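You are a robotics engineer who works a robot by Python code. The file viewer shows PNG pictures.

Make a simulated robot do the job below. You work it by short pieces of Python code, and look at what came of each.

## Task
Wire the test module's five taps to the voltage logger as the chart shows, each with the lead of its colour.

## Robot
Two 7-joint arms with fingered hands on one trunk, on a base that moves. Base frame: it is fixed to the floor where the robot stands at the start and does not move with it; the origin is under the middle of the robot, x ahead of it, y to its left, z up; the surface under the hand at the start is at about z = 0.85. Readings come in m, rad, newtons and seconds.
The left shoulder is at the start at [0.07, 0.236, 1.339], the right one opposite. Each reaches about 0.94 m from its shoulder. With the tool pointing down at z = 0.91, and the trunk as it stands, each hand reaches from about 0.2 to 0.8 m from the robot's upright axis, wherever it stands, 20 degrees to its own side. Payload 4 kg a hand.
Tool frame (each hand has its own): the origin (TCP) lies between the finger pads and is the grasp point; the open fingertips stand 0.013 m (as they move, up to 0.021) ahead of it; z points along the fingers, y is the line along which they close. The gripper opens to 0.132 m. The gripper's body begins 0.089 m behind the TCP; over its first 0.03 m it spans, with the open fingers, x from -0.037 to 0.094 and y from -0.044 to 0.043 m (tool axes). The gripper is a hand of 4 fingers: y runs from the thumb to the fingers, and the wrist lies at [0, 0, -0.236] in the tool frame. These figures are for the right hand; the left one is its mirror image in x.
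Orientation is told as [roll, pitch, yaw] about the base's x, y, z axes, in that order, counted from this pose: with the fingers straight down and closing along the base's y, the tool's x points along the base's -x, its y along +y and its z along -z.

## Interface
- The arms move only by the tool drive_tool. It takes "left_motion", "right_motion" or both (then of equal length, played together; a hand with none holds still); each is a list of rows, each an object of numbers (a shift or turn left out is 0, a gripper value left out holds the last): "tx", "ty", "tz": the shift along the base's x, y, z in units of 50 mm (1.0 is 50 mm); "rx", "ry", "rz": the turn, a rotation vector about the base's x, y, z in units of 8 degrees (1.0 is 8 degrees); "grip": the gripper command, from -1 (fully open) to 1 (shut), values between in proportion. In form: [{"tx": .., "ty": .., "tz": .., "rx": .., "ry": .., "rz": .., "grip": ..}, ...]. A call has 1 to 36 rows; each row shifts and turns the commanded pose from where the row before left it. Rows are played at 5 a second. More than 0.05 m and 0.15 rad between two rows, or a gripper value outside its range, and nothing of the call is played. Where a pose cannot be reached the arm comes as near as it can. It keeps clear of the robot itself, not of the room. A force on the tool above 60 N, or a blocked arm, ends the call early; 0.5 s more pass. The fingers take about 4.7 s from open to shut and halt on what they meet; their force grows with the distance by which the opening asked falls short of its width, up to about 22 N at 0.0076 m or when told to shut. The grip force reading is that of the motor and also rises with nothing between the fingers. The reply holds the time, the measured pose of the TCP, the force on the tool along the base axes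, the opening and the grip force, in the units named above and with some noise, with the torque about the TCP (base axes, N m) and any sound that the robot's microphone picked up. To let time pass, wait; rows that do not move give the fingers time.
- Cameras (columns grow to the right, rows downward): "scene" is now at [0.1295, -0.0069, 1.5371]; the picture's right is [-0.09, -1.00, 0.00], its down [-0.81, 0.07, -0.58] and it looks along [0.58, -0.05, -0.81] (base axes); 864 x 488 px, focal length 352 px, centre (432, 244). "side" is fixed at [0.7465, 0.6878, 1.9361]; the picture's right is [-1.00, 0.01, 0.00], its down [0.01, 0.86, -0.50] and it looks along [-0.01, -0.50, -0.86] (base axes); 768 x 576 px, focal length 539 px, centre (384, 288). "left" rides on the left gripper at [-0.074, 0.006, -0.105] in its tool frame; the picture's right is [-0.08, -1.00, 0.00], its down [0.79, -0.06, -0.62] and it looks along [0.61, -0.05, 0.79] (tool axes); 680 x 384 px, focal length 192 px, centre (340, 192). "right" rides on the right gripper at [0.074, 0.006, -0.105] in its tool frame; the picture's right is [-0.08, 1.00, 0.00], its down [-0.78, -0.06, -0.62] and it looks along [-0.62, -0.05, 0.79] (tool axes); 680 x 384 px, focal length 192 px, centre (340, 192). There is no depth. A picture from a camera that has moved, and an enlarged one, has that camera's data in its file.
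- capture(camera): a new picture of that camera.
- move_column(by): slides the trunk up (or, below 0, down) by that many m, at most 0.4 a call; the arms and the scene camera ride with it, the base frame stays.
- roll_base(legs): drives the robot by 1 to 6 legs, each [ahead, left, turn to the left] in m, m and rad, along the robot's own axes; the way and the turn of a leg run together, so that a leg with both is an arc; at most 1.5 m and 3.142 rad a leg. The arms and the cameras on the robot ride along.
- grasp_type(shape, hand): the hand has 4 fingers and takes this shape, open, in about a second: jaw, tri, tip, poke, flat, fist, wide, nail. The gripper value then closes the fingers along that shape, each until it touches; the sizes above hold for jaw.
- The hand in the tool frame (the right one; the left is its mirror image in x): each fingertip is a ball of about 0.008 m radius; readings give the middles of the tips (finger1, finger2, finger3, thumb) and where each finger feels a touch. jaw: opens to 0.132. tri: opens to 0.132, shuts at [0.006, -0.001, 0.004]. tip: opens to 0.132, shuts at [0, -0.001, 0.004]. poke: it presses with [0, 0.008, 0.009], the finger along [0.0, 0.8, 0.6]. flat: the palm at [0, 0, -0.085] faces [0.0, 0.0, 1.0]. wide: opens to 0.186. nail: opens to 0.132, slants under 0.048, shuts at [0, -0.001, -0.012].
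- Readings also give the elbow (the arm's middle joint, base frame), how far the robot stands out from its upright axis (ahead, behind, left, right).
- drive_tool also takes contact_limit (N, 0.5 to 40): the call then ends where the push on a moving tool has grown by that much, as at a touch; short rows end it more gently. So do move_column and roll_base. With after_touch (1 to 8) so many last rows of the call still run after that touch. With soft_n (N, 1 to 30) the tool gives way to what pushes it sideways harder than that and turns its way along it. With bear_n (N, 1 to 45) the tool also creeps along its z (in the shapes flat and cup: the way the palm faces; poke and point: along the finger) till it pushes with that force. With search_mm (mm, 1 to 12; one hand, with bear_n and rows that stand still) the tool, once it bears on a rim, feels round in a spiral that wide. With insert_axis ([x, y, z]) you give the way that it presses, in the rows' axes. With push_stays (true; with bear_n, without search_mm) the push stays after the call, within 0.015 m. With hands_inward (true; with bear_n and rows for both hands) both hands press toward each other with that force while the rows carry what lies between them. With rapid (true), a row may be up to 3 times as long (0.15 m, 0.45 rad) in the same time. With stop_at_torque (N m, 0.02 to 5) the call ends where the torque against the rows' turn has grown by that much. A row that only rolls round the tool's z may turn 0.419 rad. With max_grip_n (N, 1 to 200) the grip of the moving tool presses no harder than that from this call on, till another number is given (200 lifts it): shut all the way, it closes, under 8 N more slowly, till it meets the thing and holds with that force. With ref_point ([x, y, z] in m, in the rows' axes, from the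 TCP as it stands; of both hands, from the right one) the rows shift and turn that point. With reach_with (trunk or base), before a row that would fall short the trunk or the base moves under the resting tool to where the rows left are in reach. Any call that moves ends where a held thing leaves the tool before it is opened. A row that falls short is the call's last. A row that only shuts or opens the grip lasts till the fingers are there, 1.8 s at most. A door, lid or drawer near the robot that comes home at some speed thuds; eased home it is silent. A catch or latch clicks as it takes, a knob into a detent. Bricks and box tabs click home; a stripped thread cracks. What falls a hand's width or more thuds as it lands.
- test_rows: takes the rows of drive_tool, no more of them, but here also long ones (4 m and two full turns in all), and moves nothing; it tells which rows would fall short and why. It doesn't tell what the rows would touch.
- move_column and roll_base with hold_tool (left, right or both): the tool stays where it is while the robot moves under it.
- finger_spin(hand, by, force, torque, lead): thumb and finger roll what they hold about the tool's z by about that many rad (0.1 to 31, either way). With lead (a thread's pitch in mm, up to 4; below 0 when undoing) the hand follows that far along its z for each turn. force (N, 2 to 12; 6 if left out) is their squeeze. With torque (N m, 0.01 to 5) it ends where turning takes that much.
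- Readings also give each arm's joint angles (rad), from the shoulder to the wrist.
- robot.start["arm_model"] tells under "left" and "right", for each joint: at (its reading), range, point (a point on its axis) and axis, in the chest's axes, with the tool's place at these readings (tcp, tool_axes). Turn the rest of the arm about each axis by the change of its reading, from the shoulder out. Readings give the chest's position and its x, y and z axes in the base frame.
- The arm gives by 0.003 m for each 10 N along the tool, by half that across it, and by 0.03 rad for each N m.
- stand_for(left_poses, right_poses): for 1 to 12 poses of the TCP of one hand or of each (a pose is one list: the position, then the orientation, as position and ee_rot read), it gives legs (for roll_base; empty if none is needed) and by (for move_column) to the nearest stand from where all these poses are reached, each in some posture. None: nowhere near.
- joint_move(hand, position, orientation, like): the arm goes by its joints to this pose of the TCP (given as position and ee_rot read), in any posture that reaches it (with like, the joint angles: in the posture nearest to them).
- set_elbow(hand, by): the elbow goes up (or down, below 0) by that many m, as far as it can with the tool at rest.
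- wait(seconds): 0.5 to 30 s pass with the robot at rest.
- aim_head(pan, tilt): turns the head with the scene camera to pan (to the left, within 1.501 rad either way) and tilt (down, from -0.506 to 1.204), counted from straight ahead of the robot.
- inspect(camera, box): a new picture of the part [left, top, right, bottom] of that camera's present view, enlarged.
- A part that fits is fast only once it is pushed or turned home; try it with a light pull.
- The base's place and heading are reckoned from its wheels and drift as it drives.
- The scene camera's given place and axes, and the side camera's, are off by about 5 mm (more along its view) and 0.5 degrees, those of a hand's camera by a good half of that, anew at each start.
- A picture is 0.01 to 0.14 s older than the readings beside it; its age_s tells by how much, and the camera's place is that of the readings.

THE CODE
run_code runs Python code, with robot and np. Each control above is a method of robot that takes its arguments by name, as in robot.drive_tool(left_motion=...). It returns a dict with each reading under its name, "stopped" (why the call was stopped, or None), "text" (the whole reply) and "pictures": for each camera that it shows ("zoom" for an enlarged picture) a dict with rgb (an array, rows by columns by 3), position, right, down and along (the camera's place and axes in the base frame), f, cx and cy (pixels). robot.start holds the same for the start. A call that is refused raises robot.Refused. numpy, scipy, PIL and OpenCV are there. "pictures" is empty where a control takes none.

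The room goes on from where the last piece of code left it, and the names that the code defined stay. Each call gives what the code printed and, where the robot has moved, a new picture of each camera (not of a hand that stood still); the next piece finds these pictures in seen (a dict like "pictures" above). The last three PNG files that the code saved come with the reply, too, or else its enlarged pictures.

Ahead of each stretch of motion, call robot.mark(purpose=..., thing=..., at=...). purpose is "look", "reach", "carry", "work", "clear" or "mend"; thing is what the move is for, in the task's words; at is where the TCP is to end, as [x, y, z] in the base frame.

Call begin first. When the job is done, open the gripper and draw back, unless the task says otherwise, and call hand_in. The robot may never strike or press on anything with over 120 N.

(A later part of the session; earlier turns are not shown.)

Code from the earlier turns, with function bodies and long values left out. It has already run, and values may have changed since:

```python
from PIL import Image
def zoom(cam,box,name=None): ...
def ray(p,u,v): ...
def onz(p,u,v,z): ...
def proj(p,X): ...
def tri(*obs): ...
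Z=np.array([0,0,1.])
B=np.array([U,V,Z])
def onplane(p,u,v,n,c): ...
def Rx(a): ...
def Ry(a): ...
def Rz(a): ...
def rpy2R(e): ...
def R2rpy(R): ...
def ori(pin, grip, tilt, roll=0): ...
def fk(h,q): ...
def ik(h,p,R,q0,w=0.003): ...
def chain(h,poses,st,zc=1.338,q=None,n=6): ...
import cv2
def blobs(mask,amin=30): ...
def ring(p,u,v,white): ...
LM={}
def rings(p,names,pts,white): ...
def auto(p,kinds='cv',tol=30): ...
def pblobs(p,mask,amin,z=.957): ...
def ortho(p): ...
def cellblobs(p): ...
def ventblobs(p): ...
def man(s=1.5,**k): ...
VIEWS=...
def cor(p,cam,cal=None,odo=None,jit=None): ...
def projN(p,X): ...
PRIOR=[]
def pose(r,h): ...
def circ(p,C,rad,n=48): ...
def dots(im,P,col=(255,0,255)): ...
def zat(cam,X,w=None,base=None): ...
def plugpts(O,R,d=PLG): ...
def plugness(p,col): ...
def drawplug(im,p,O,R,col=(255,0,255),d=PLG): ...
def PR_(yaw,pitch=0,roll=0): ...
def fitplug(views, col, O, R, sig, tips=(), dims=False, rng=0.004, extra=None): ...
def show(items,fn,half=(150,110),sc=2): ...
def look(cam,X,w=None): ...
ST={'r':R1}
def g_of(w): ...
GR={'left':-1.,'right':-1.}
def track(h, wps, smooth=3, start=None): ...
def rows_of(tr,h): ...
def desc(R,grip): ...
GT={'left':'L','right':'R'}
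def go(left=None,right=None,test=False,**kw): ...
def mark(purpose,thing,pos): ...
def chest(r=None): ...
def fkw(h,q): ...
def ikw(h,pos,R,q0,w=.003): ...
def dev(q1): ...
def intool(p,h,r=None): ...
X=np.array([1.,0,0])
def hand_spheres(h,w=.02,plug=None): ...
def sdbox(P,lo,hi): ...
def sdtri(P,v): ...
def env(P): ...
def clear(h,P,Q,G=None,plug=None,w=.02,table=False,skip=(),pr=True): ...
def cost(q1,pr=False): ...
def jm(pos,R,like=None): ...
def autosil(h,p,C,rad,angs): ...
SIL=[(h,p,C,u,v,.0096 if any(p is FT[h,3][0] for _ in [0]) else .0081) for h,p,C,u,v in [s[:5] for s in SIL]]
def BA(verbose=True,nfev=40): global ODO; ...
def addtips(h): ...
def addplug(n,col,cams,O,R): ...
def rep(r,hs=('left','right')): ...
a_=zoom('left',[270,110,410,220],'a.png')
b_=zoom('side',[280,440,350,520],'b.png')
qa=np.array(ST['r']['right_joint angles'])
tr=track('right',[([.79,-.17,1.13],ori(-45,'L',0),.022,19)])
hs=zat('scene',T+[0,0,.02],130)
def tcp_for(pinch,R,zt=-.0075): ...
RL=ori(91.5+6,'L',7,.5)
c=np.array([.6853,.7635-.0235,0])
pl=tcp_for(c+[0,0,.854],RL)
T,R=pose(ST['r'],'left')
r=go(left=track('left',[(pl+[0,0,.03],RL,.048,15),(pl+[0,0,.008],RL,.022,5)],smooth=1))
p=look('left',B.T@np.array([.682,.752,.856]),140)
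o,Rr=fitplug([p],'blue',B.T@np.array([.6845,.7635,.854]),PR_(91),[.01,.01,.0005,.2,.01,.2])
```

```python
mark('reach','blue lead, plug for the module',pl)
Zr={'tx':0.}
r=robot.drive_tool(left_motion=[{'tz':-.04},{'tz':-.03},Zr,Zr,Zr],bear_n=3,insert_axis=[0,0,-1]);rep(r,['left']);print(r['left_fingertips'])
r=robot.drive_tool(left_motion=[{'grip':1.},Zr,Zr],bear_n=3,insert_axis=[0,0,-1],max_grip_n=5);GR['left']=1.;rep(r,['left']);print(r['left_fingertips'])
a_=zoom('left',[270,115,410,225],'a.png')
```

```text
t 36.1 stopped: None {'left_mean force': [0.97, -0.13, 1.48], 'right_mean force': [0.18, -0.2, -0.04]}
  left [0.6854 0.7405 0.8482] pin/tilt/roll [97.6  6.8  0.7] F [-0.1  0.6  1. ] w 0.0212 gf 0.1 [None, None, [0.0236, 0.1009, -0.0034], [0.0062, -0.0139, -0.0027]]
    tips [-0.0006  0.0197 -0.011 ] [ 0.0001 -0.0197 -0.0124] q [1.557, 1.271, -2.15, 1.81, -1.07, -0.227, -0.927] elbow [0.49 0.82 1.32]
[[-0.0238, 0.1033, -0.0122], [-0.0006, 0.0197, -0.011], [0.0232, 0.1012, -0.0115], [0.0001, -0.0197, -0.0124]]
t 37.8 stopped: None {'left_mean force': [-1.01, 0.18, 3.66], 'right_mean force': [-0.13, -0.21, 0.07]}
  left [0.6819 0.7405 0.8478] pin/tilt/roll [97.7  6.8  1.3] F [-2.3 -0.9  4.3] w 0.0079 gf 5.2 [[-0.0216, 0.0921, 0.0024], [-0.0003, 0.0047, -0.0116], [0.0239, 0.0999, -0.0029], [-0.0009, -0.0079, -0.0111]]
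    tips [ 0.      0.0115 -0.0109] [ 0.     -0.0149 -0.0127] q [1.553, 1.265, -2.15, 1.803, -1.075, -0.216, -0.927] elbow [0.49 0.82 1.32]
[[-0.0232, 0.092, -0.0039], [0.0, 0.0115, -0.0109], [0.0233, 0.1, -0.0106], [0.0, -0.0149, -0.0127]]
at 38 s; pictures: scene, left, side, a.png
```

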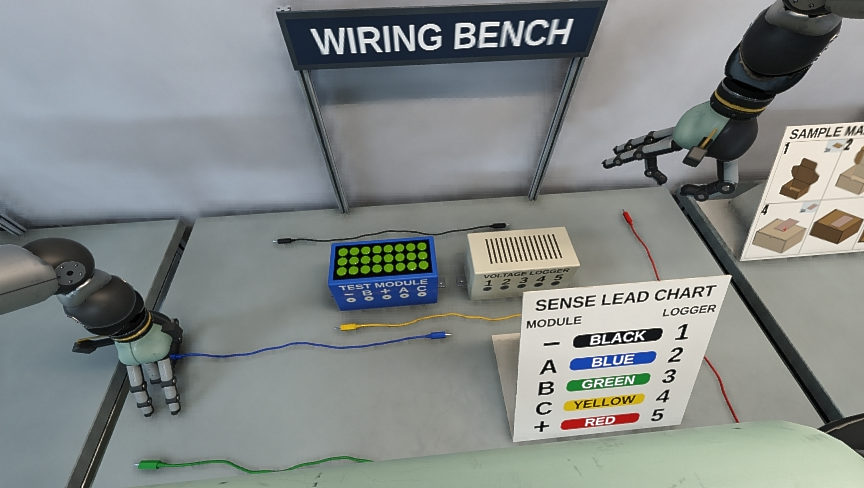

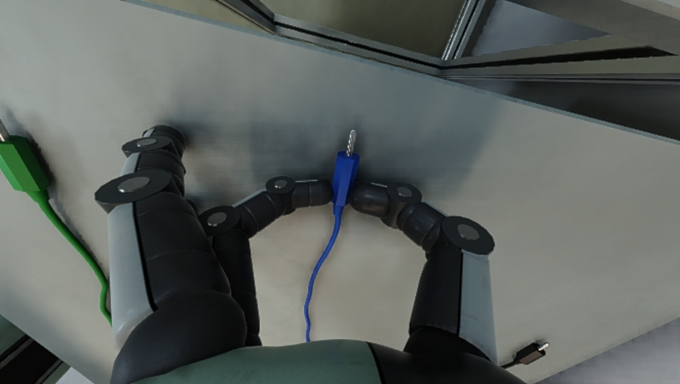

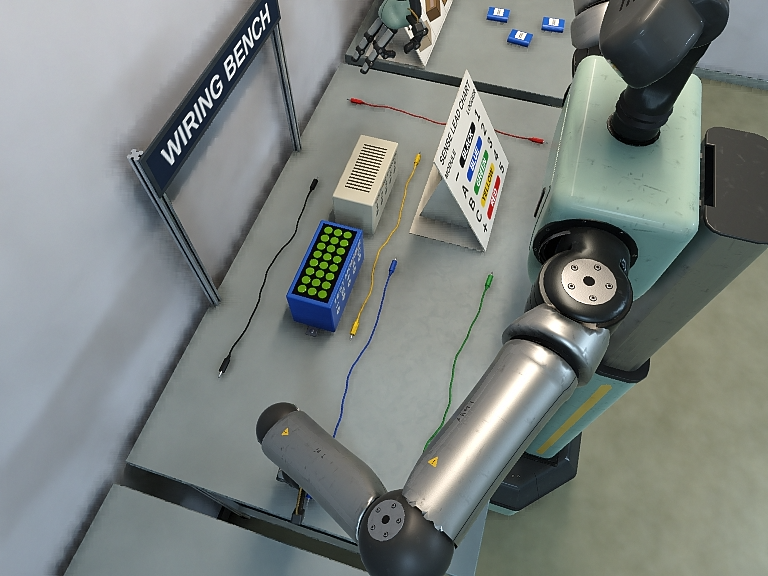

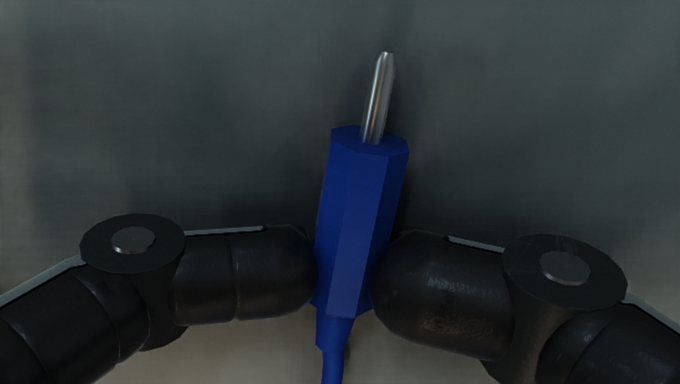

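```python
T,R=pose(ST['r'],'left');rG=ST['r']
pG=cor(a_,'left');o,Rr=fitplug([pG],'blue',B.T@np.array([.684,.7635,.856]),PR_(91),[.01,.01,.002,.2,.03,.2]);print('in hand',R.T@(o-T),R.T@Rr[:,0]);IH={'left':(R.T@(o-T),R.T@Rr)}
it=[(pG,o,Rr)]
mark('carry','blue lead, plug for tap A',[.732,.281,.893])
r=go(left=track('left',[(B@T+[0,0,.024],R,None,3),(B@T+[-.005,-.02,.06],R,None,3)],smooth=1),max_grip_n=16);print(r['left_fingertips'])
a2=zoom('left',[270,115,410,225]);T,R=pose(r,'left')
p=cor(a2,'left');o,Rr=fitplug([p],'blue',T+R@IH['left'][0],R@IH['left'][1],[.01,.01,.003,.2,.1,.2]);print('in hand',R.T@(o-T),R.T@Rr[:,0]);it.append((p,o,Rr));show(it,'a.png',(200,190),2)
```

```text
blue front [0.6841 0.7633 0.8547] yaw 92.5 pitch 1.5 roll 8.1 [68] 
in hand [-0.0229 -0.005  -0.0044] [-0.9919 -0.0893  0.0907]
t 39.5 stopped: None {}
  left [0.6786 0.7212 0.9087] pin/tilt/roll [97.7  6.8  0.8] F [0.7 0.2 0.6] w 0.0046 gf 16.2 [None, [-0.0032, 0.004, -0.006], None, [-0.0028, -0.0072, -0.0072]]
    tips [-0.0004  0.0101 -0.0111] [ 0.0002 -0.0144 -0.0137] q [1.66, 1.328, -2.072, 1.958, -1.265, -0.209, -0.827] elbow [0.47 0.83 1.33]
[[-0.0223, 0.0777, 0.0031], [-0.0004, 0.0101, -0.0111], [0.023, 0.0822, 0.0017], [0.0002, -0.0144, -0.0137]]
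blue front [0.6784 0.7426 0.9132] yaw 96.4 pitch 4.8 roll 0.7 [61] 
in hand [-0.0216 -0.0026 -0.002 ] [-0.9992 -0.0213  0.0331]
at 40 s; pictures: scene, left, side, a.png
```

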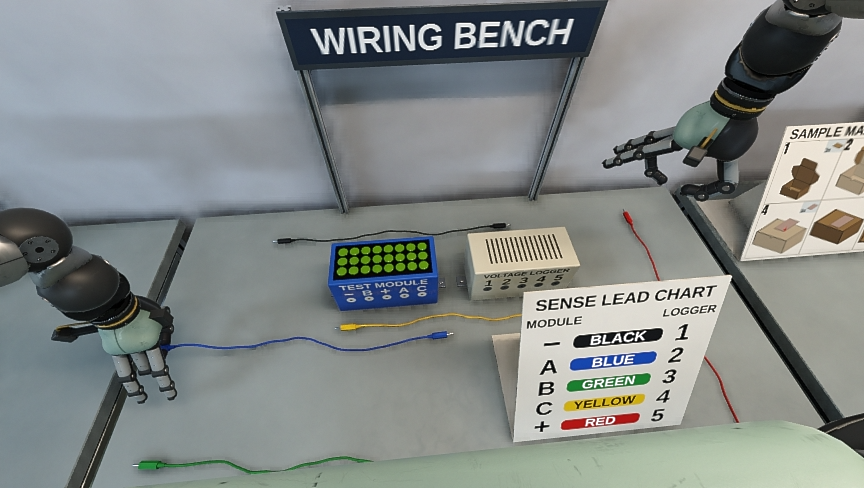

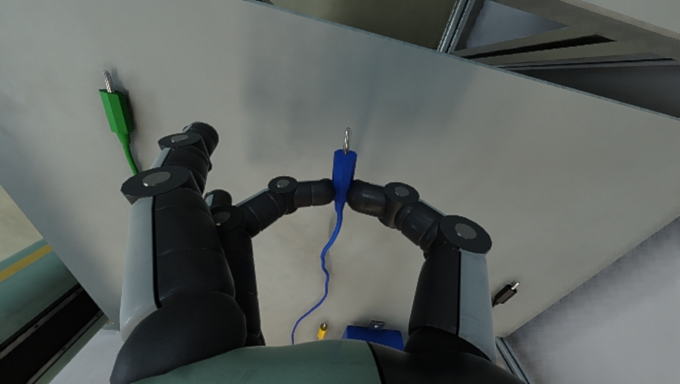

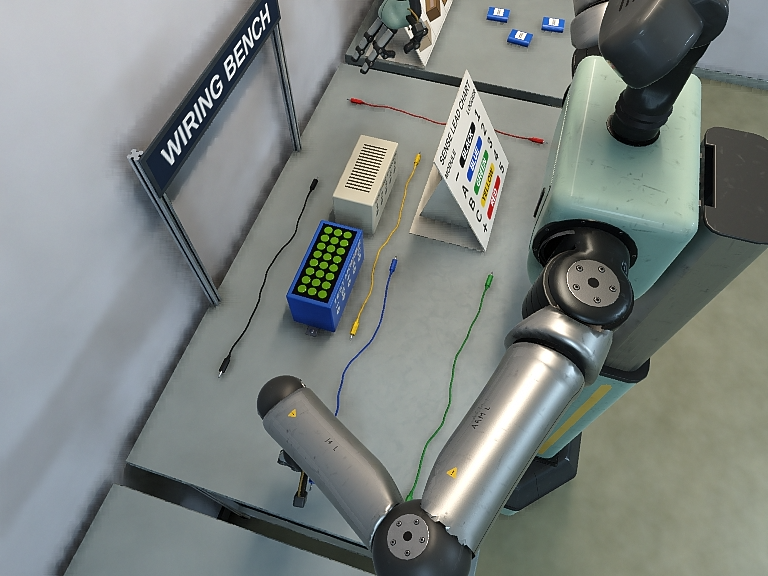

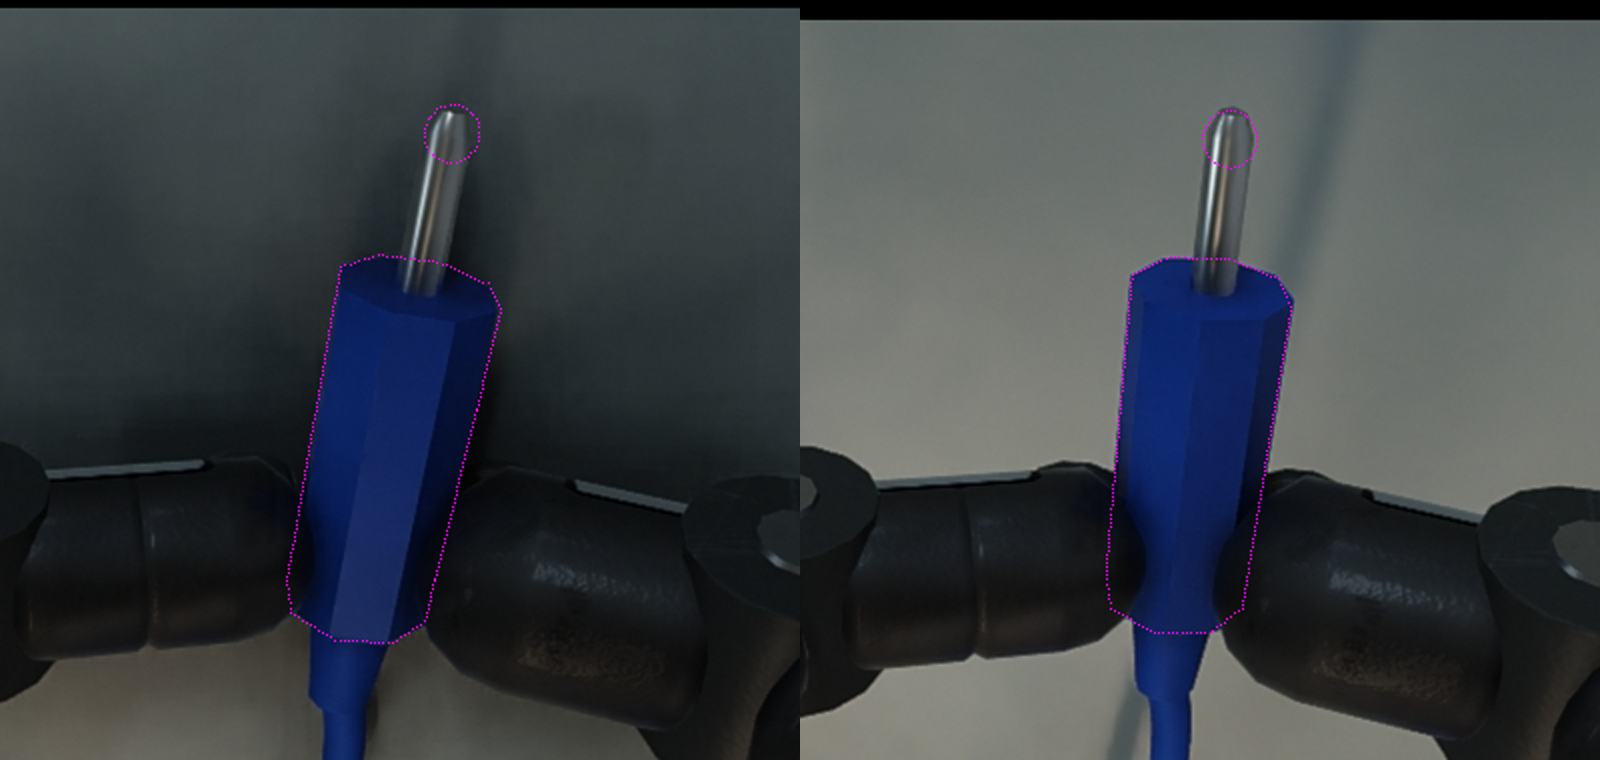

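```python
h0=intool(cor(seen['left'],'left'),'left')
for n,(u,v),x in [('DIP',(283,184),-.0105),('PIP',(218,218),-.0115),('tIP',(400,191),-.0115),('tMCP',(467,231),-.013),('iDIP',(181,138),-.0335),('iPIP',(157,179),-.0345)]: print(n,onplane(h0,u,v,X,x))
PRIOR[:]=[('fB1',Z,.856,.0004)]
def addtips(h):
    r=ST['r'];T,R=pose(r,h);ft=np.array(r[h+'_fingertips']);p=zat(h,T+R@[0,0,-.011],110);im=p['rgb'].copy()
    for C,rad,sd in ((T+R@[0,ft[1,1],-.0112],.0081,1),(T+R@[0,ft[3,1],-.012],.0096,-1)):
        inw=(sd==1)==(h=='left');an=np.array([-80,-60,-40,-20,0,15]);an=an if inw else 180-an
        for u,v in autosil(h,p,C,rad,an): SIL.append((h,p,C,u,v,rad));cv2.circle(im,(int(u),int(v)),3,(0,255,0))
    return im
Image.fromarray(addtips('right')).save('a.png')
it=addplug('Y2','yellow',['right','side'],B.T@np.array([.72,-.146,.856]),PR_(-90))+addplug('R1','red',['right','side','scene'],B.T@np.array([.961,-.297,.856]),PR_(0))
show(it,'b.png',(120,120),1)
BA()
def hand_spheres(h,w=.02,plug=None):
    s=1 if h=='right' else -1;S=[];N=[]
    def seg(n,a,b,r1,r2=None,k=5):
        for t in np.linspace(0,1,k): S.append([*(np.array(a)*(1-t)+np.array(b)*t),r1+((r2 or r1)-r1)*t]);N.append(n)
    e=(min(w,.048)-.007)/2 if plug is None else 0
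    f=np.array([[0,.0105+e,-.011],[0,.031+e,-.018],[0,.047+e*.8,-.047],[0,.03,-.095]])
    th=np.array([[0,-.0145-e,-.013],[0,-.037-e,-.02],[0,-.056-e*.6,-.047],[0,-.03,-.09]])
    q=np.array([[0,.1025,-.0115],[0,.084,-.032],[0,.061,-.058],[0,.03,-.095]]) if plug is None else np.array([[0,.079,.002],[0,.067,-.021],[0,.051,-.051],[0,.03,-.095]])
    for i,(a,b) in enumerate([(.0083,.0093),(.0093,.0103),(.0103,.0103)]):
        seg('finger',f[i],f[i+1],a,b);seg('thumb',th[i],th[i+1],a+.0013,b+.0015)
        for x in (-.023,.023): seg('idle',q[i]+[x,0,0],q[i+1]+[x,0,0],a,b)
    for x in (-.025,0,.025):
        for y in (-.031,0,.031): seg('palm',[x,y,-.1],[x*.9,y*.85,-.135],.015,k=3)
    seg('cuff',[0,0,-.15],[0,0,-.2],.034,k=4);seg('wrist',[0,0,-.236],[0,0,-.24],.044,k=2)
    seg('cam',[s*.04,.006,-.112],[s*.07,.006,-.112],.008,k=4);seg('cam',[s*.08,.006,-.112],[s*.08,.006,-.114],.018,k=2)
    seg('block',[-s*.046,0,-.112],[-s*.046,0,-.15],.016,k=4)
    if plug is not None:
        O,a=plug[0],plug[1][:,0];seg('plug',O-a*.007,O-a*.036,.0065);seg('pin',O,O+a*.012,.002)
    return np.array(S),np.array(N)
def at_socket(h,n,depth,yaw=0,tilt=0,roll=0,off=(0,0)):
    # TCP pose with the pin's tip 'depth' inside socket n; the hand is turned about the pinch, the plug taken as lying along the socket's axis once in
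    O,Rp=IH[h];R=ori(yaw,GT[h],tilt,roll);s=B@LM[n]+[0,*off];tip=O+Rp[:,0]*.014
    return s+[depth,0,0]-B@R@tip,R
```

```text
DIP [-0.0105  0.0287 -0.0184]
PIP [-0.0115  0.0478 -0.0447]
tIP [-0.0115 -0.0313 -0.0196]
tMCP [-0.013  -0.052  -0.0462]
iDIP [-0.0335  0.0669 -0.0221]
iPIP [-0.0345  0.0543 -0.0521]
yellow front [ 0.7208 -0.142   0.8572] yaw -89.6 pitch -0.2 roll 2.7 [86] 
yellow front [ 0.7195 -0.1439  0.856 ] yaw -89.7 pitch -0.0 roll -0.2 [57] 
red front [ 0.9558 -0.292   0.8559] yaw 9.3 pitch 0.0 roll 0.1 [35] 
red front [ 0.9583 -0.2953  0.856 ] yaw 0.3 pitch -0.0 roll 0.1 [36] 
red front [ 0.9664 -0.2951  0.8559] yaw -0.1 pitch -0.2 roll -0.1 [65] 
cost 101.3 rms [('scene', 0.18), ('scene', 0.16), ('right', 0.26), ('right', 0.23), ('left', 0.26), ('left', 0.14), ('side', 0.2), ('side', 0.29), ('side', 0.26), ('scene', 0.43), ('left', 0.18), ('scene', 0.22), ('side', 0.38), ('scene', 0.25), ('side', 0.31), ('scene', 0.27), ('side', 0.21), ('right', 0.26), ('left', 0.15), ('right', 0.72), ('side', 0.93), ('right', 3.45), ('side', 1.16), ('scene', 1.77)]
[ 0.1 -0.7 -0.8 -0.8  0.4  0.3  0.3 -0.1  0.1  0.6 -0.1  0.8  1.3  1.1 -0.6 -0.3 -0.8 -1.  -1.2  0.5  0.1  0.2  0.2  0.2  0.   0.3 -0.2 -0.1 -0.1 -0.1 -0.1
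 -0.2 -1.2 -1.6 -1.7 -1.7 -1.6 -1.5  3.9 -0.2 -0.4 -0.6 -0.6 -0.6]
scene [ 0.001  -0.0034 -0.0109  0.0024  0.0022  0.0025]
right [-0.0015 -0.0001 -0.0036 -0.0061  0.      0.0027]
left [ 0.001  -0.      0.0059  0.0045  0.0027  0.0002]
side [-0.0022 -0.0009  0.0012  0.003   0.0005 -0.0014]
- [0.7564 0.3892 0.8995] [0.5 0.4 0.7]
B [0.7565 0.3531 0.8995] [0.5 0.4 0.7]
+ [0.7566 0.317  0.8995] [0.5 0.4 0.7]
A [0.7567 0.2809 0.8995] [0.5 0.4 0.7]
C [0.7567 0.2449 0.8995] [0.6 0.5 0.7]
1 [0.7569 0.1087 0.8995] [0.6 0.6 0.7]
2 [0.7569 0.0727 0.8995] [0.7 0.6 0.7]
3 [0.757  0.0366 0.8995] [0.7 0.6 0.7]
4 [0.7571 0.0005 0.8995] [0.7 0.7 0.7]
5 [ 0.7571 -0.0355  0.8995] [0.7 0.7 0.7]
K2 [0.955  0.0077 0.8556] [1.1 0.9 0.4]
Y1 [0.7168 0.4306 0.8556] [0.7 0.7 0.4]
B2 [0.6838 0.19   0.8556] [0.7 0.7 0.4]
Y2 [ 0.7208 -0.159   0.8556] [1.  1.1 0.4]
fB1 [0.6827 0.7639 0.8557] [0.4 0.4 0.4]
frB1 [0.6827 0.7335 0.8556] [0.4 0.4 0.4]
fB2 [0.6836 0.2032 0.8555] [0.6 0.5 0.4]
frB2 [0.6836 0.2332 0.8556] [0.5 0.5 0.4]
fY1 [0.7177 0.4161 0.8556] [0.5 0.4 0.4]
frY1 [0.7179 0.3861 0.8556] [0.5 0.4 0.4]
fY2 [ 0.7208 -0.1445  0.8556] [0.8 0.7 0.4]
frY2 [ 0.7205 -0.1143  0.8556] [0.8 0.7 0.4]
fR1 [ 0.9588 -0.2955  0.8557] [1.  1.1 0.4]
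frR1 [ 0.9292 -0.2971  0.8554] [1.  1.1 0.4]
at 40 s; pictures: a.png, b.png
```

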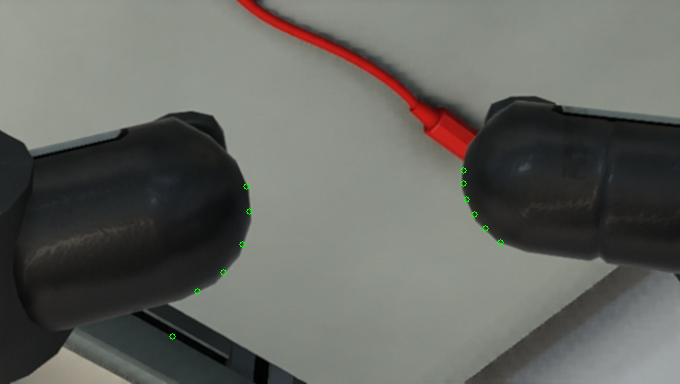

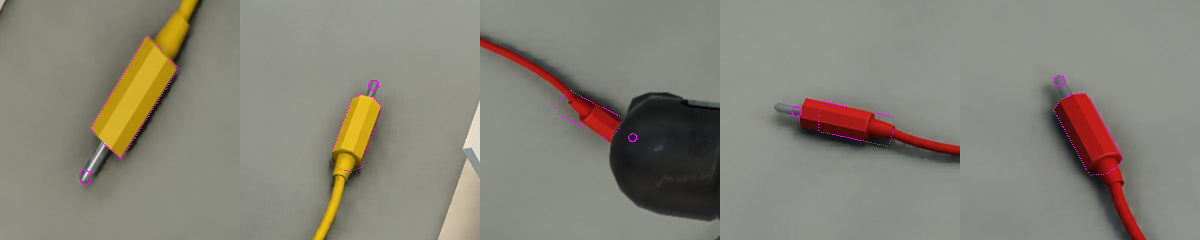

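```python
del VIEWS[-3:];del SIL[-6]
addplug('R1','red',['side','scene'],B.T@np.array([.9665,-.296,.856]),PR_(0))
BA()
T,R=pose(ST['r'],'left');p=cor(a2,'left');o,Rr=fitplug([p],'blue',T+R@np.array([-.0216,-.0026,-.003]),R@np.array([[-1,0,0],[0,1,0],[0,0,-1.]]),[.01,.01,.0005,.2,.1,.2]);IH['left']=(R.T@(o-T),R.T@Rr);print(IH['left'])
pa,Ra=at_socket('left','A',-.008,3,3)
tl=track('left',[([.62,.55,.915],ori(65,'L',5),None,7),([.645,.33,.905],ori(12,'L',3),None,9),(pa,Ra,None,5)])
clear('left',*tl,plug=IH['left'],table=True);go(left=tl,test=True)
```

```text
red front [ 0.9674 -0.2957  0.856 ] yaw 0.0 pitch -0.0 roll 0.1 [59] 
red front [ 0.9645 -0.2959  0.8559] yaw -0.1 pitch -0.2 roll -0.0 [66] 
cost 38.5 rms [('scene', 0.18), ('scene', 0.17), ('right', 0.23), ('right', 0.24), ('left', 0.28), ('left', 0.13), ('side', 0.22), ('side', 0.27), ('side', 0.33), ('scene', 0.39), ('left', 0.17), ('scene', 0.11), ('side', 0.28), ('scene', 0.18), ('side', 0.23), ('scene', 0.2), ('side', 0.2), ('right', 0.18), ('left', 0.15), ('right', 0.11), ('side', 0.18), ('side', 0.02), ('scene', 0.01)]
[ 0.2 -0.7 -0.8 -0.8  0.5  0.3  0.3 -0.1  0.   0.7 -0.7  0.5  1.3  1.4 -1.3 -0.6 -0.9 -0.9 -0.8  0.1  0.1  0.1  0.2  0.2  0.   0.3 -0.2 -0.1 -0.1 -0.1 -0.1
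 -0.1 -0.8 -1.3 -1.4 -1.6 -1.5 -1.6  0.2 -0.1 -0.3 -0.4 -0.6]
scene [ 0.0019 -0.0033 -0.0104  0.0046 -0.0001  0.0012]
right [-0.0012  0.0007 -0.0029 -0.0033 -0.0015  0.0044]
left [ 0.001  -0.      0.0058  0.0047  0.0027  0.0001]
side [-0.0009 -0.002   0.0005  0.0022 -0.0007 -0.0016]
- [0.7565 0.3892 0.9001] [0.5 0.4 0.7]
B [0.7566 0.3531 0.9   ] [0.5 0.4 0.7]
+ [0.7567 0.3171 0.9   ] [0.5 0.4 0.7]
A [0.7568 0.281  0.9   ] [0.5 0.4 0.7]
C [0.7568 0.245  0.9   ] [0.6 0.5 0.7]
1 [0.757 0.109 0.9  ] [0.6 0.6 0.7]
2 [0.7571 0.0731 0.9   ] [0.7 0.6 0.7]
3 [0.7571 0.0371 0.9   ] [0.7 0.6 0.7]
4 [0.7573 0.0011 0.9   ] [0.7 0.7 0.7]
5 [ 0.7573 -0.0349  0.9   ] [0.7 0.7 0.7]
K2 [0.9553 0.0083 0.8559] [1.1 0.9 0.5]
Y1 [0.7169 0.4307 0.8559] [0.7 0.7 0.5]
B2 [0.6839 0.1901 0.8559] [0.7 0.7 0.5]
Y2 [ 0.7211 -0.1586  0.856 ] [1.  1.1 0.5]
fB1 [0.6827 0.764  0.856 ] [0.4 0.4 0.4]
frB1 [0.6827 0.7337 0.856 ] [0.4 0.4 0.5]
fB2 [0.6839 0.2034 0.8559] [0.6 0.5 0.5]
frB2 [0.6838 0.2334 0.8559] [0.5 0.5 0.5]
fY1 [0.7177 0.4163 0.856 ] [0.5 0.4 0.4]
frY1 [0.718  0.3862 0.856 ] [0.5 0.4 0.4]
fY2 [ 0.7207 -0.144   0.856 ] [0.8 0.8 0.5]
frY2 [ 0.7205 -0.114   0.856 ] [0.8 0.7 0.4]
fR1 [ 0.968  -0.2955  0.856 ] [1.1 1.3 0.5]
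frR1 [ 0.938  -0.2955  0.856 ] [1.  1.3 0.5]
blue front [0.6784 0.7429 0.9142] yaw 96.4 pitch 5.4 roll 5.3 [61] 
(array([-0.022 , -0.0026, -0.003 ]), array([[-0.9995, -0.0245, -0.021 ],
       [-0.0225,  0.9955, -0.0919],
       [ 0.0232, -0.0914, -0.9955]]))
left clear {'module': (0.0062, 'pin', 23)}
23 every row is in reach
left fingertips at the last pose, as now bent (base frame): [[0.807, 0.115, 0.891], [0.767, 0.056, 0.904], [0.764, 0.131, 0.89], [0.76, 0.033, 0.906]]
at 40 s; pictures: scene, side, 140_zoom.png, 142_zoom.png
```

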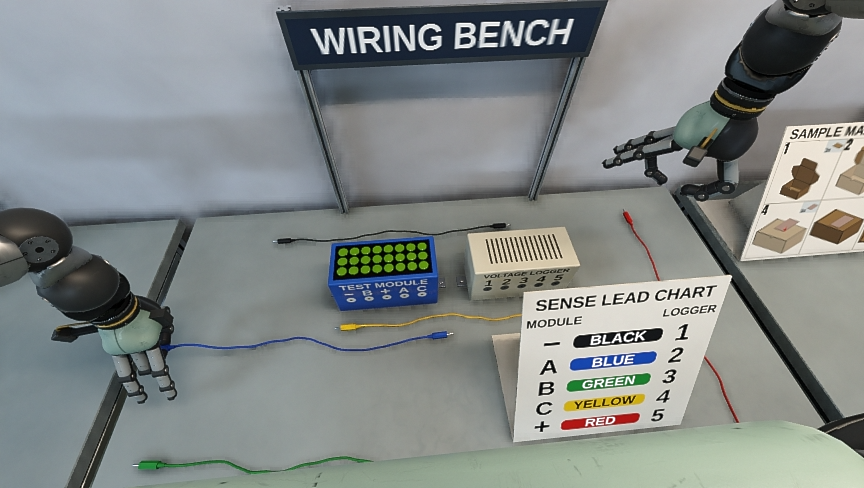

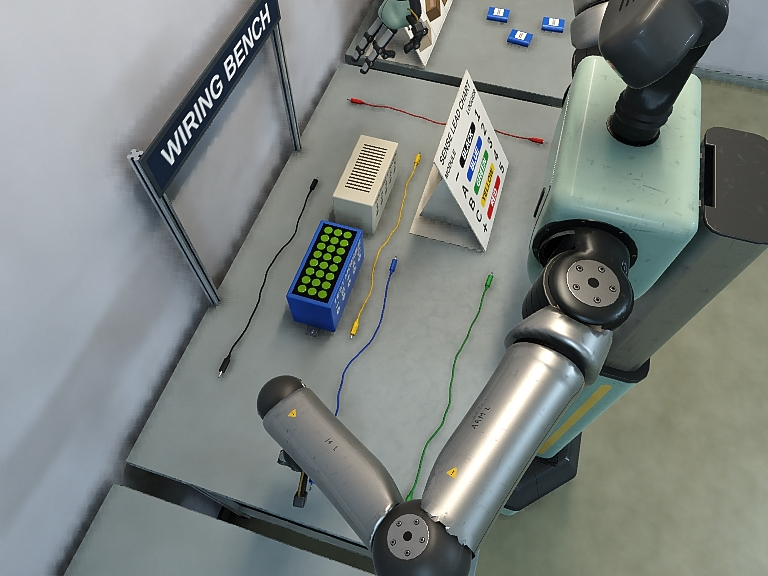

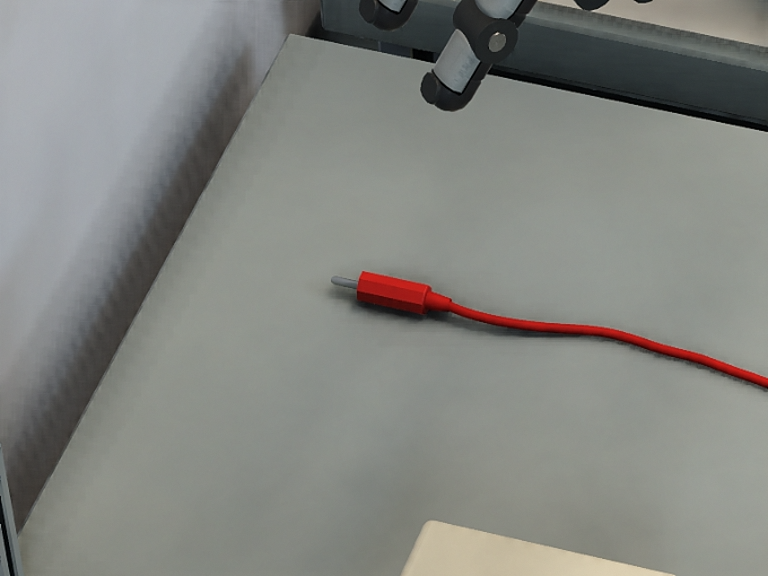

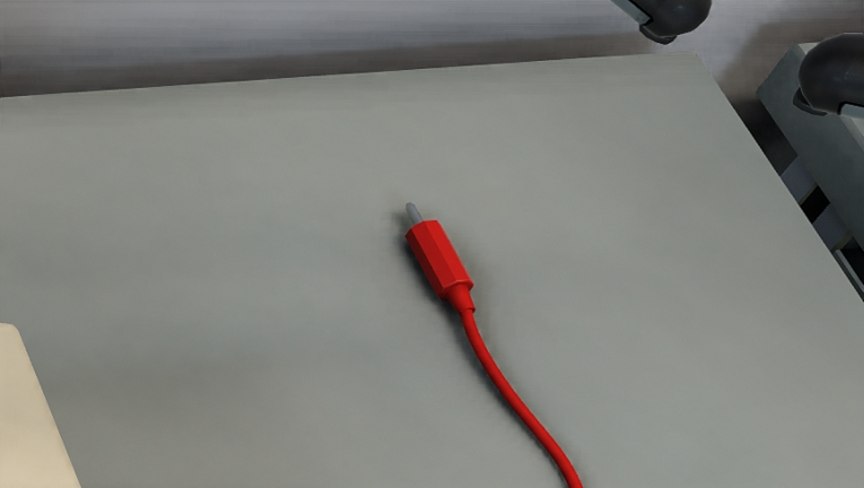

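```python
mark('carry','blue lead, plug for tap A',pa)
r=go(left=tl);print(r['left_fingertips'])
def handzoom(h): return zoom(h,[275,112,405,222])
def inhand(h,col,fn='a.png',zs=.0006,side=True):
    T,R=pose(ST['r'],h);p=cor(handzoom(h),h);O,Rp=IH[h]
    o,Rr=fitplug([p],col,T+R@np.array([O[0],O[1],-.003]),R@Rp,[.01,.01,zs,.2,.1,.2]);IH[h]=(R.T@(o-T),R.T@Rr)
    print('in hand',IH[h][0],IH[h][1][:,0],'tip',B@(o+Rr[:,0]*.014));it=[(p,o,Rr)]
    if side: it+=[(look(c,o),o,Rr) for c in ('side','scene')]
    show(it,fn,(150,170),2);return it
it=inhand('left','blue')
```

```text
t 45.2 stopped: None {}
  left [0.7132 0.2814 0.8938] pin/tilt/roll [ 2.9  2.9 -0.1] F [ 0.4  0.8 -0.4] w 0.0044 gf 16.4 [None, [-0.0023, 0.0039, -0.0061], None, [-0.0026, -0.0076, -0.006]]
    tips [-0.0004  0.0101 -0.0111] [ 0.0002 -0.0144 -0.0137] q [1.574, 0.195, -2.005, 1.866, -1.157, -0.175, -1.449] elbow [0.71 0.54 1.33]
[[-0.0223, 0.0777, 0.0031], [-0.0004, 0.0101, -0.0111], [0.023, 0.0822, 0.0017], [0.0002, -0.0144, -0.0137]]
blue front [0.74   0.2794 0.8979] yaw -4.1 pitch -4.8 roll 0.8 [20] 
in hand [-0.0268 -0.0034 -0.0028] [-0.9835 -0.1207  0.1349] tip [0.7539 0.2784 0.8967]
at 45 s; pictures: scene, left, side, a.png
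```

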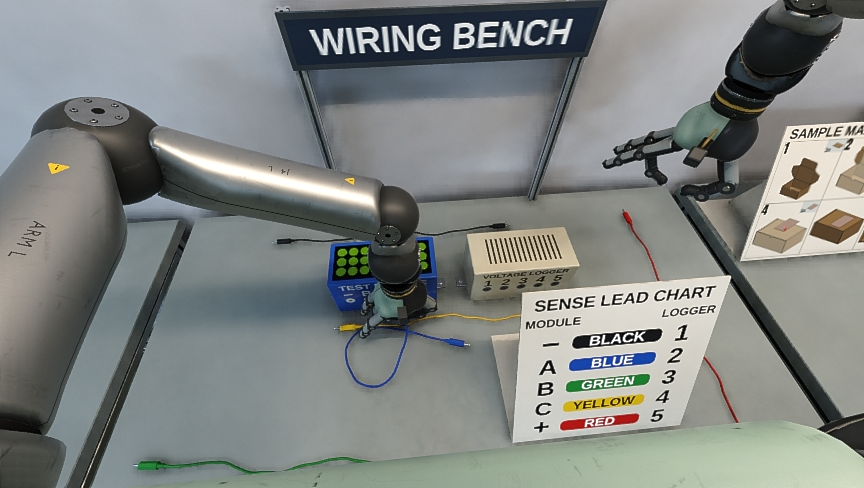

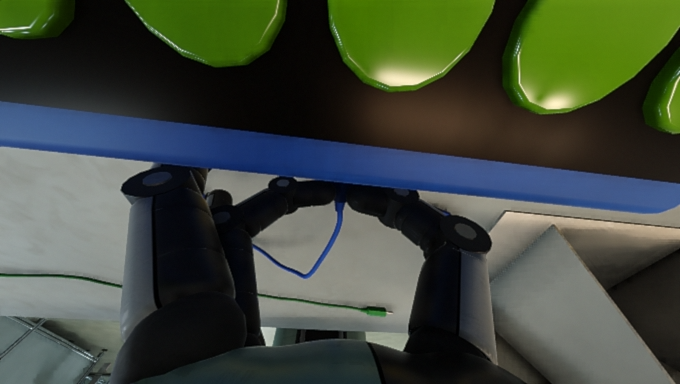

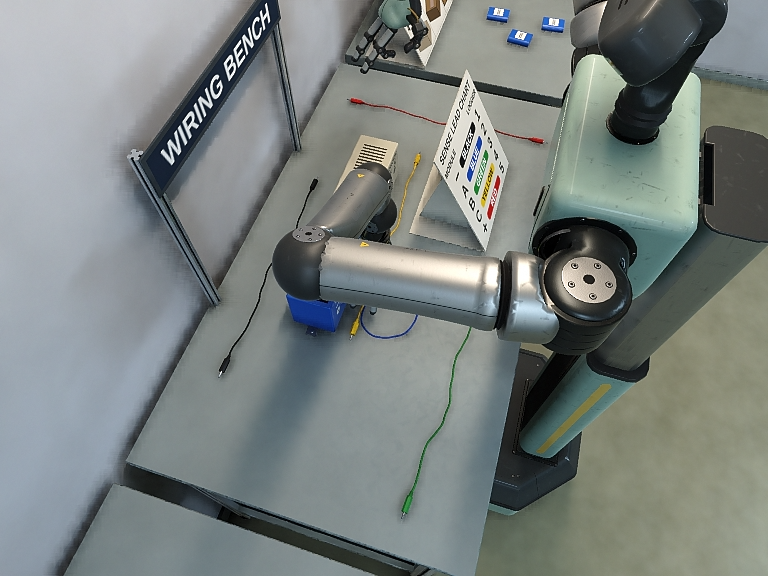

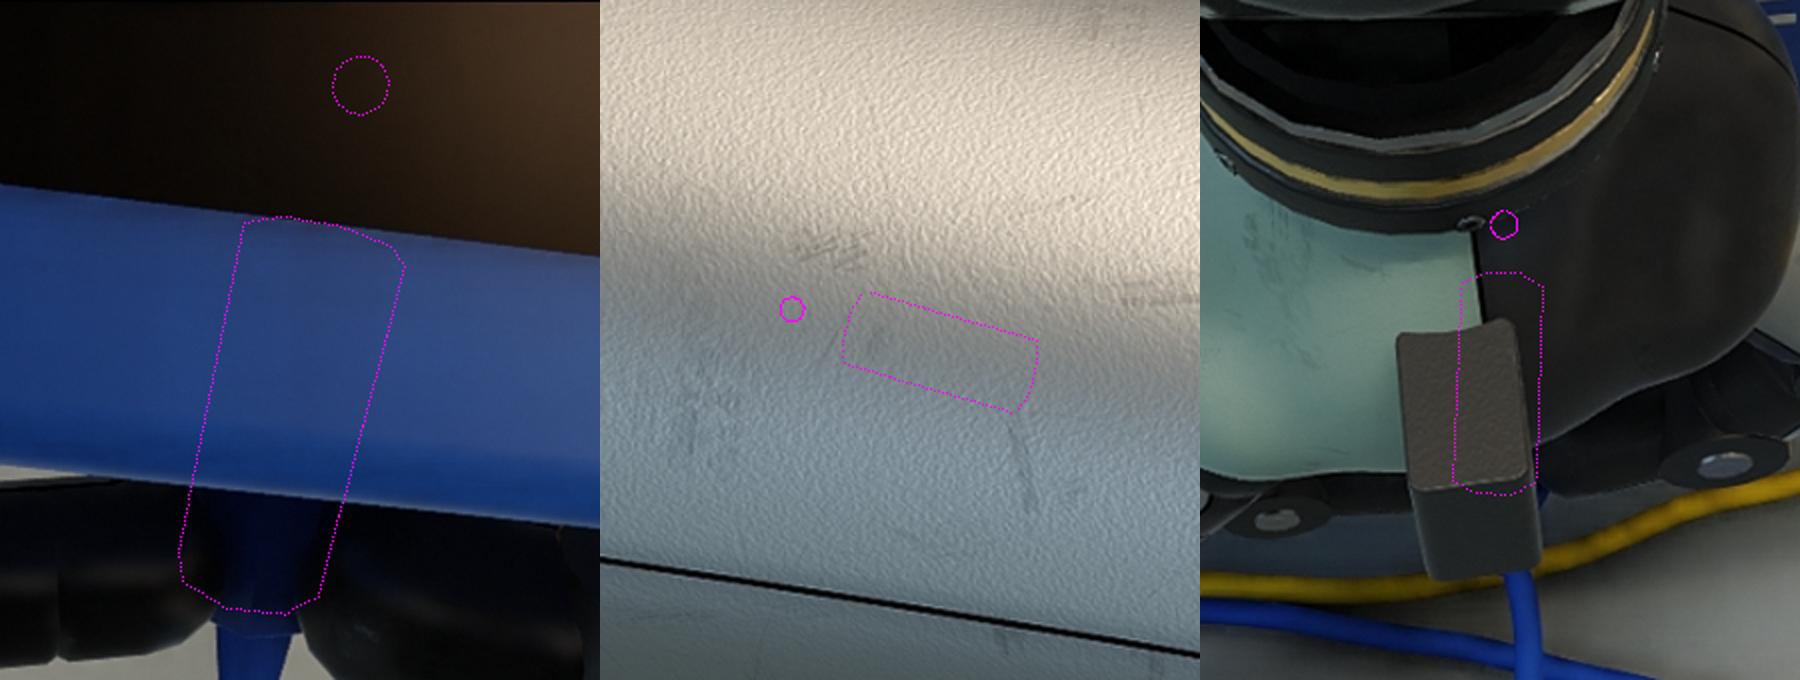

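```python
IH['left']=(np.array([-0.022,-0.0026,-0.003]),np.array([[-0.9995,-0.0245,-0.021],[-0.0225,0.9955,-0.0919],[0.0232,-0.0914,-0.9955]]))
a3=zoom('left',[270,115,410,225])
G_=lambda p:(255*(p['rgb']/255.)**.6).astype(np.uint8)
Image.fromarray(cv2.resize(np.hstack([G_(a2)[230:,250:430],G_(a3)[230:,250:430]]),None,fx=4,fy=4,interpolation=cv2.INTER_CUBIC)).save('a.png')
p=cor(robot.capture(camera='left')['pictures']['left'],'left');im=cv2.resize(p['rgb'],None,fx=2,fy=2)
t=np.linspace(0,6.28,200)
for j in range(8):
    c=LM['c0%d'%j];dots(im,2*projN(p,c+.0088*np.c_[np.cos(t),np.sin(t),0*t]))
dots(im,2*projN(p,np.linspace(LM['pFL'],LM['pFR'],900)))
Image.fromarray(im).save('b.png');print(B@LM['c05'],B@LM['pFR'],B@LM['pFL'])
```

```text
[0.7843 0.2834 0.967 ] [0.767  0.2219 0.9655] [0.7666 0.412  0.9656]
at 45 s; pictures: a.png, b.png
```

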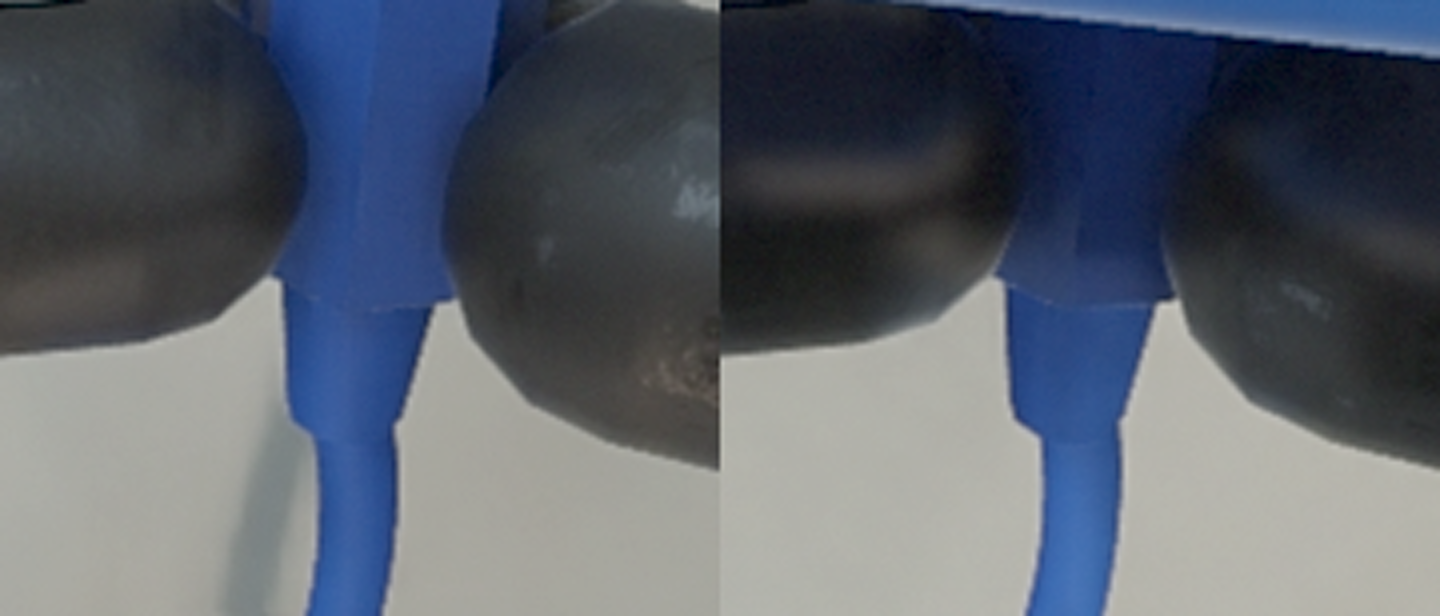

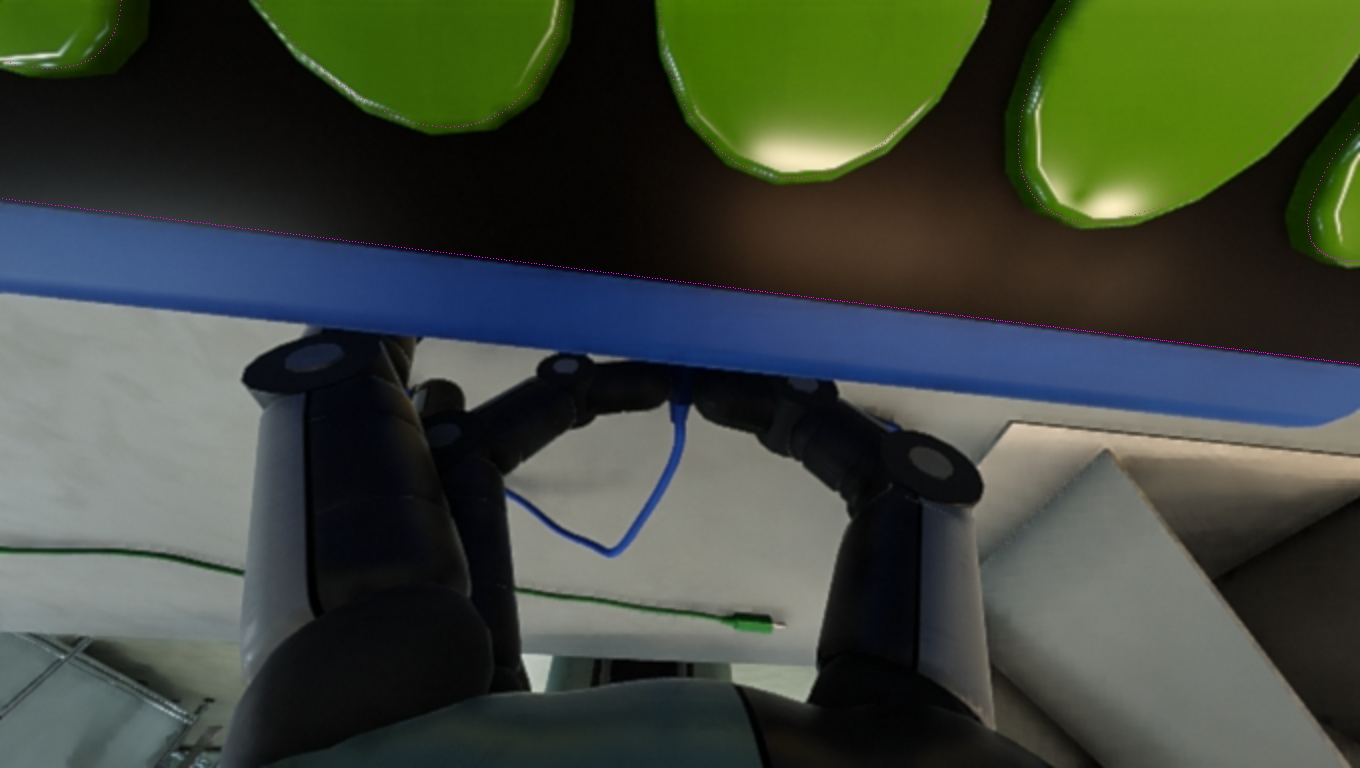

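```python
def depth(h,n):
    T,R=pose(ST['r'],h);O,Rp=IH[h];k=O-Rp[:,0]*(O[0]/Rp[0,0])
    d=B@(T+R@(O+Rp[:,0]*.014)-LM[n]);print('  tip in socket (mm)',np.round(d*1000,1),'pinch',np.round(B@(T+R@k-LM[n])*1000,1),'torque',np.round(B@np.array(ST['r'][h+'_torque']),2));return d
p0,Ra=at_socket('left','A',-.003,3,3);p1,_=at_socket('left','A',.006,3,3)
tl=track('left',[(p0,Ra,None,2),(p1,Ra,None,6),(p1,Ra,None,2)],smooth=1)
clear('left',*tl,plug=IH['left'],skip=('pin','plug'))
mark('work','blue lead, plug into tap A',p1+[.008,0,0])
r=go(left=tl,contact_limit=4);depth('left','A')
```

```text
left clear {'module': (0.0002, 'idle', 8)}
t 47.4 stopped: None {'left_mean force': [-3.52, 0.82, -0.08], 'right_mean force': [-0.3, 0.02, 0.11]}
  left [0.7248 0.2813 0.8953] pin/tilt/roll [ 2.9  2.9 -0.2] F [-4.2 -0.  -0.9] w 0.0043 gf 16.4 [None, [-0.0016, 0.0038, -0.0048], None, [-0.003, -0.0067, -0.0061]]
    tips [ 0.0005  0.0101 -0.0115] [-0.0003 -0.0142 -0.0113] q [1.58, 0.197, -2.002, 1.833, -1.154, -0.152, -1.484] elbow [0.71 0.54 1.33]
  tip in socket (mm) [ 3.9 -0.8 -0.2] pinch [-32.1  -1.8  -1.2] torque [-0.01 -0.01 -0.03]
at 47 s; pictures: scene, left, side
```

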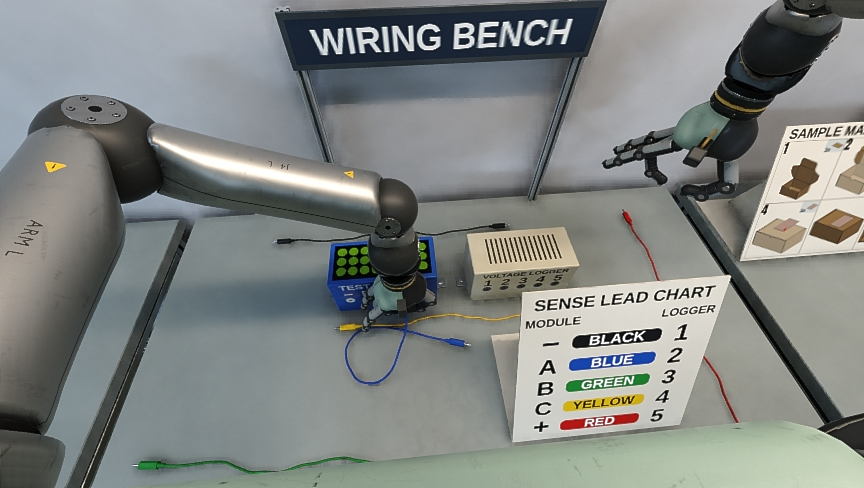

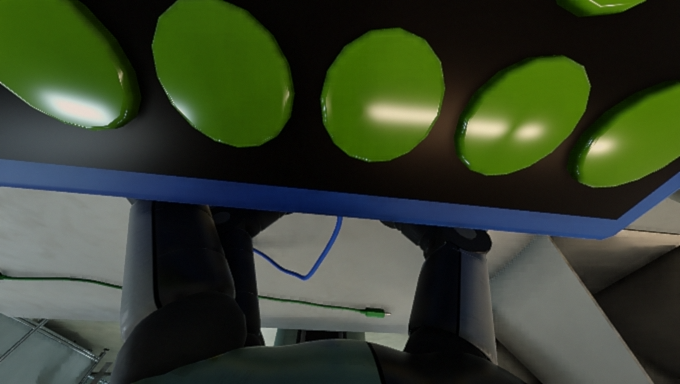

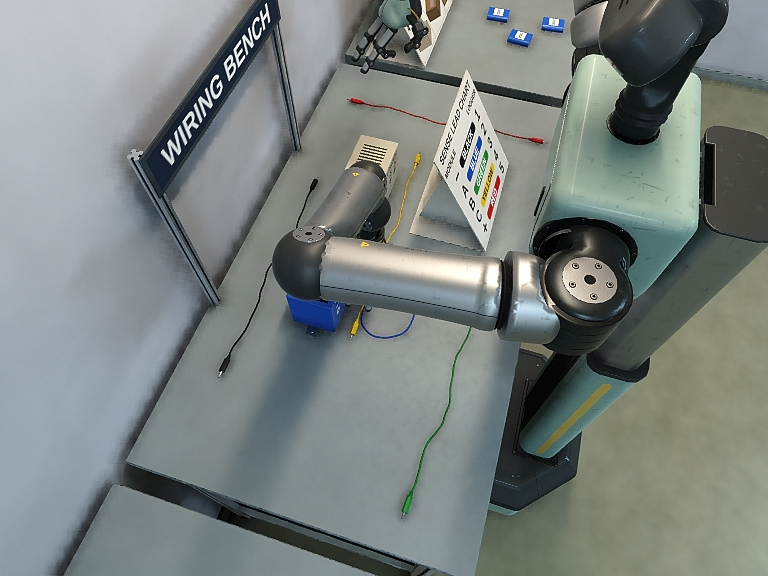

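```python
def pinch_at(h,n,depth,yaw=0,tilt=0,roll=0,off=(0,0)):
    O,Rp=IH[h];R=ori(yaw,GT[h],tilt,roll);k=O-Rp[:,0]*(O[0]/Rp[0,0]);L=np.linalg.norm(O-k)+.014
    return B@LM[n]+[depth-L,*off]-B@R@k,R
tl=track('left',[(*pinch_at('left','A',.007,5,4,off=(-.001,-.0007)),None,3),(*pinch_at('left','A',.015,8.5,6.5,off=(-.0005,-.0004)),None,7),(*pinch_at('left','A',.015,8.5,6.5,off=(-.0005,-.0004)),None,2)],smooth=1)
clear('left',*tl,plug=IH['left'],skip=('pin','plug'))
r=go(left=tl,contact_limit=14);depth('left','A');print(r['text'][-400:])
```

```text
left clear {'module': (-0.0005, 'idle', 12)}
t 50.0 stopped: None {'left_mean force': [-11.14, 2.06, -0.95], 'right_mean force': [0.11, 0.13, 0.28]}
  left [0.7324 0.2821 0.8939] pin/tilt/roll [8.2 6.1 0. ] F [-10.6  -1.8  -1.8] w 0.0037 gf 15.6 [None, [0.0036, 0.0041, -0.006], None, [-0.0038, -0.0079, -0.0051]]
    tips [ 0.0005  0.0101 -0.0115] [-0.0003 -0.0142 -0.0113] q [1.576, 0.182, -2.004, 1.833, -1.171, -0.213, -1.37] elbow [0.71 0.54 1.33]
  tip in socket (mm) [11.2  3.3  0.4] pinch [-24.4  -1.   -2.6] torque [ 0.02 -0.08 -0.09]
.4]
right_elbow: [0.4124, -0.385, 1.5057]
left joints allow a turn about the tool's z of: [1.92, -4.363]
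trunk travel left (down, up): [-0.816, 0.124]
robot x, y, heading: [0.3584, 0.1584, -0.31]
stands out: [0.601, 0.288, 0.336, 0.589]
chest position: [0.3601, 0.1552, 1.3376]
chest axes: [[0.9512, -0.3085, -0.0021], [0.3085, 0.9512, 0.0018], [0.0015, -0.0023, 1.0]]
head pan, tilt: [-0.091, 0.946]
at 50 s; pictures: scene, left, side
```

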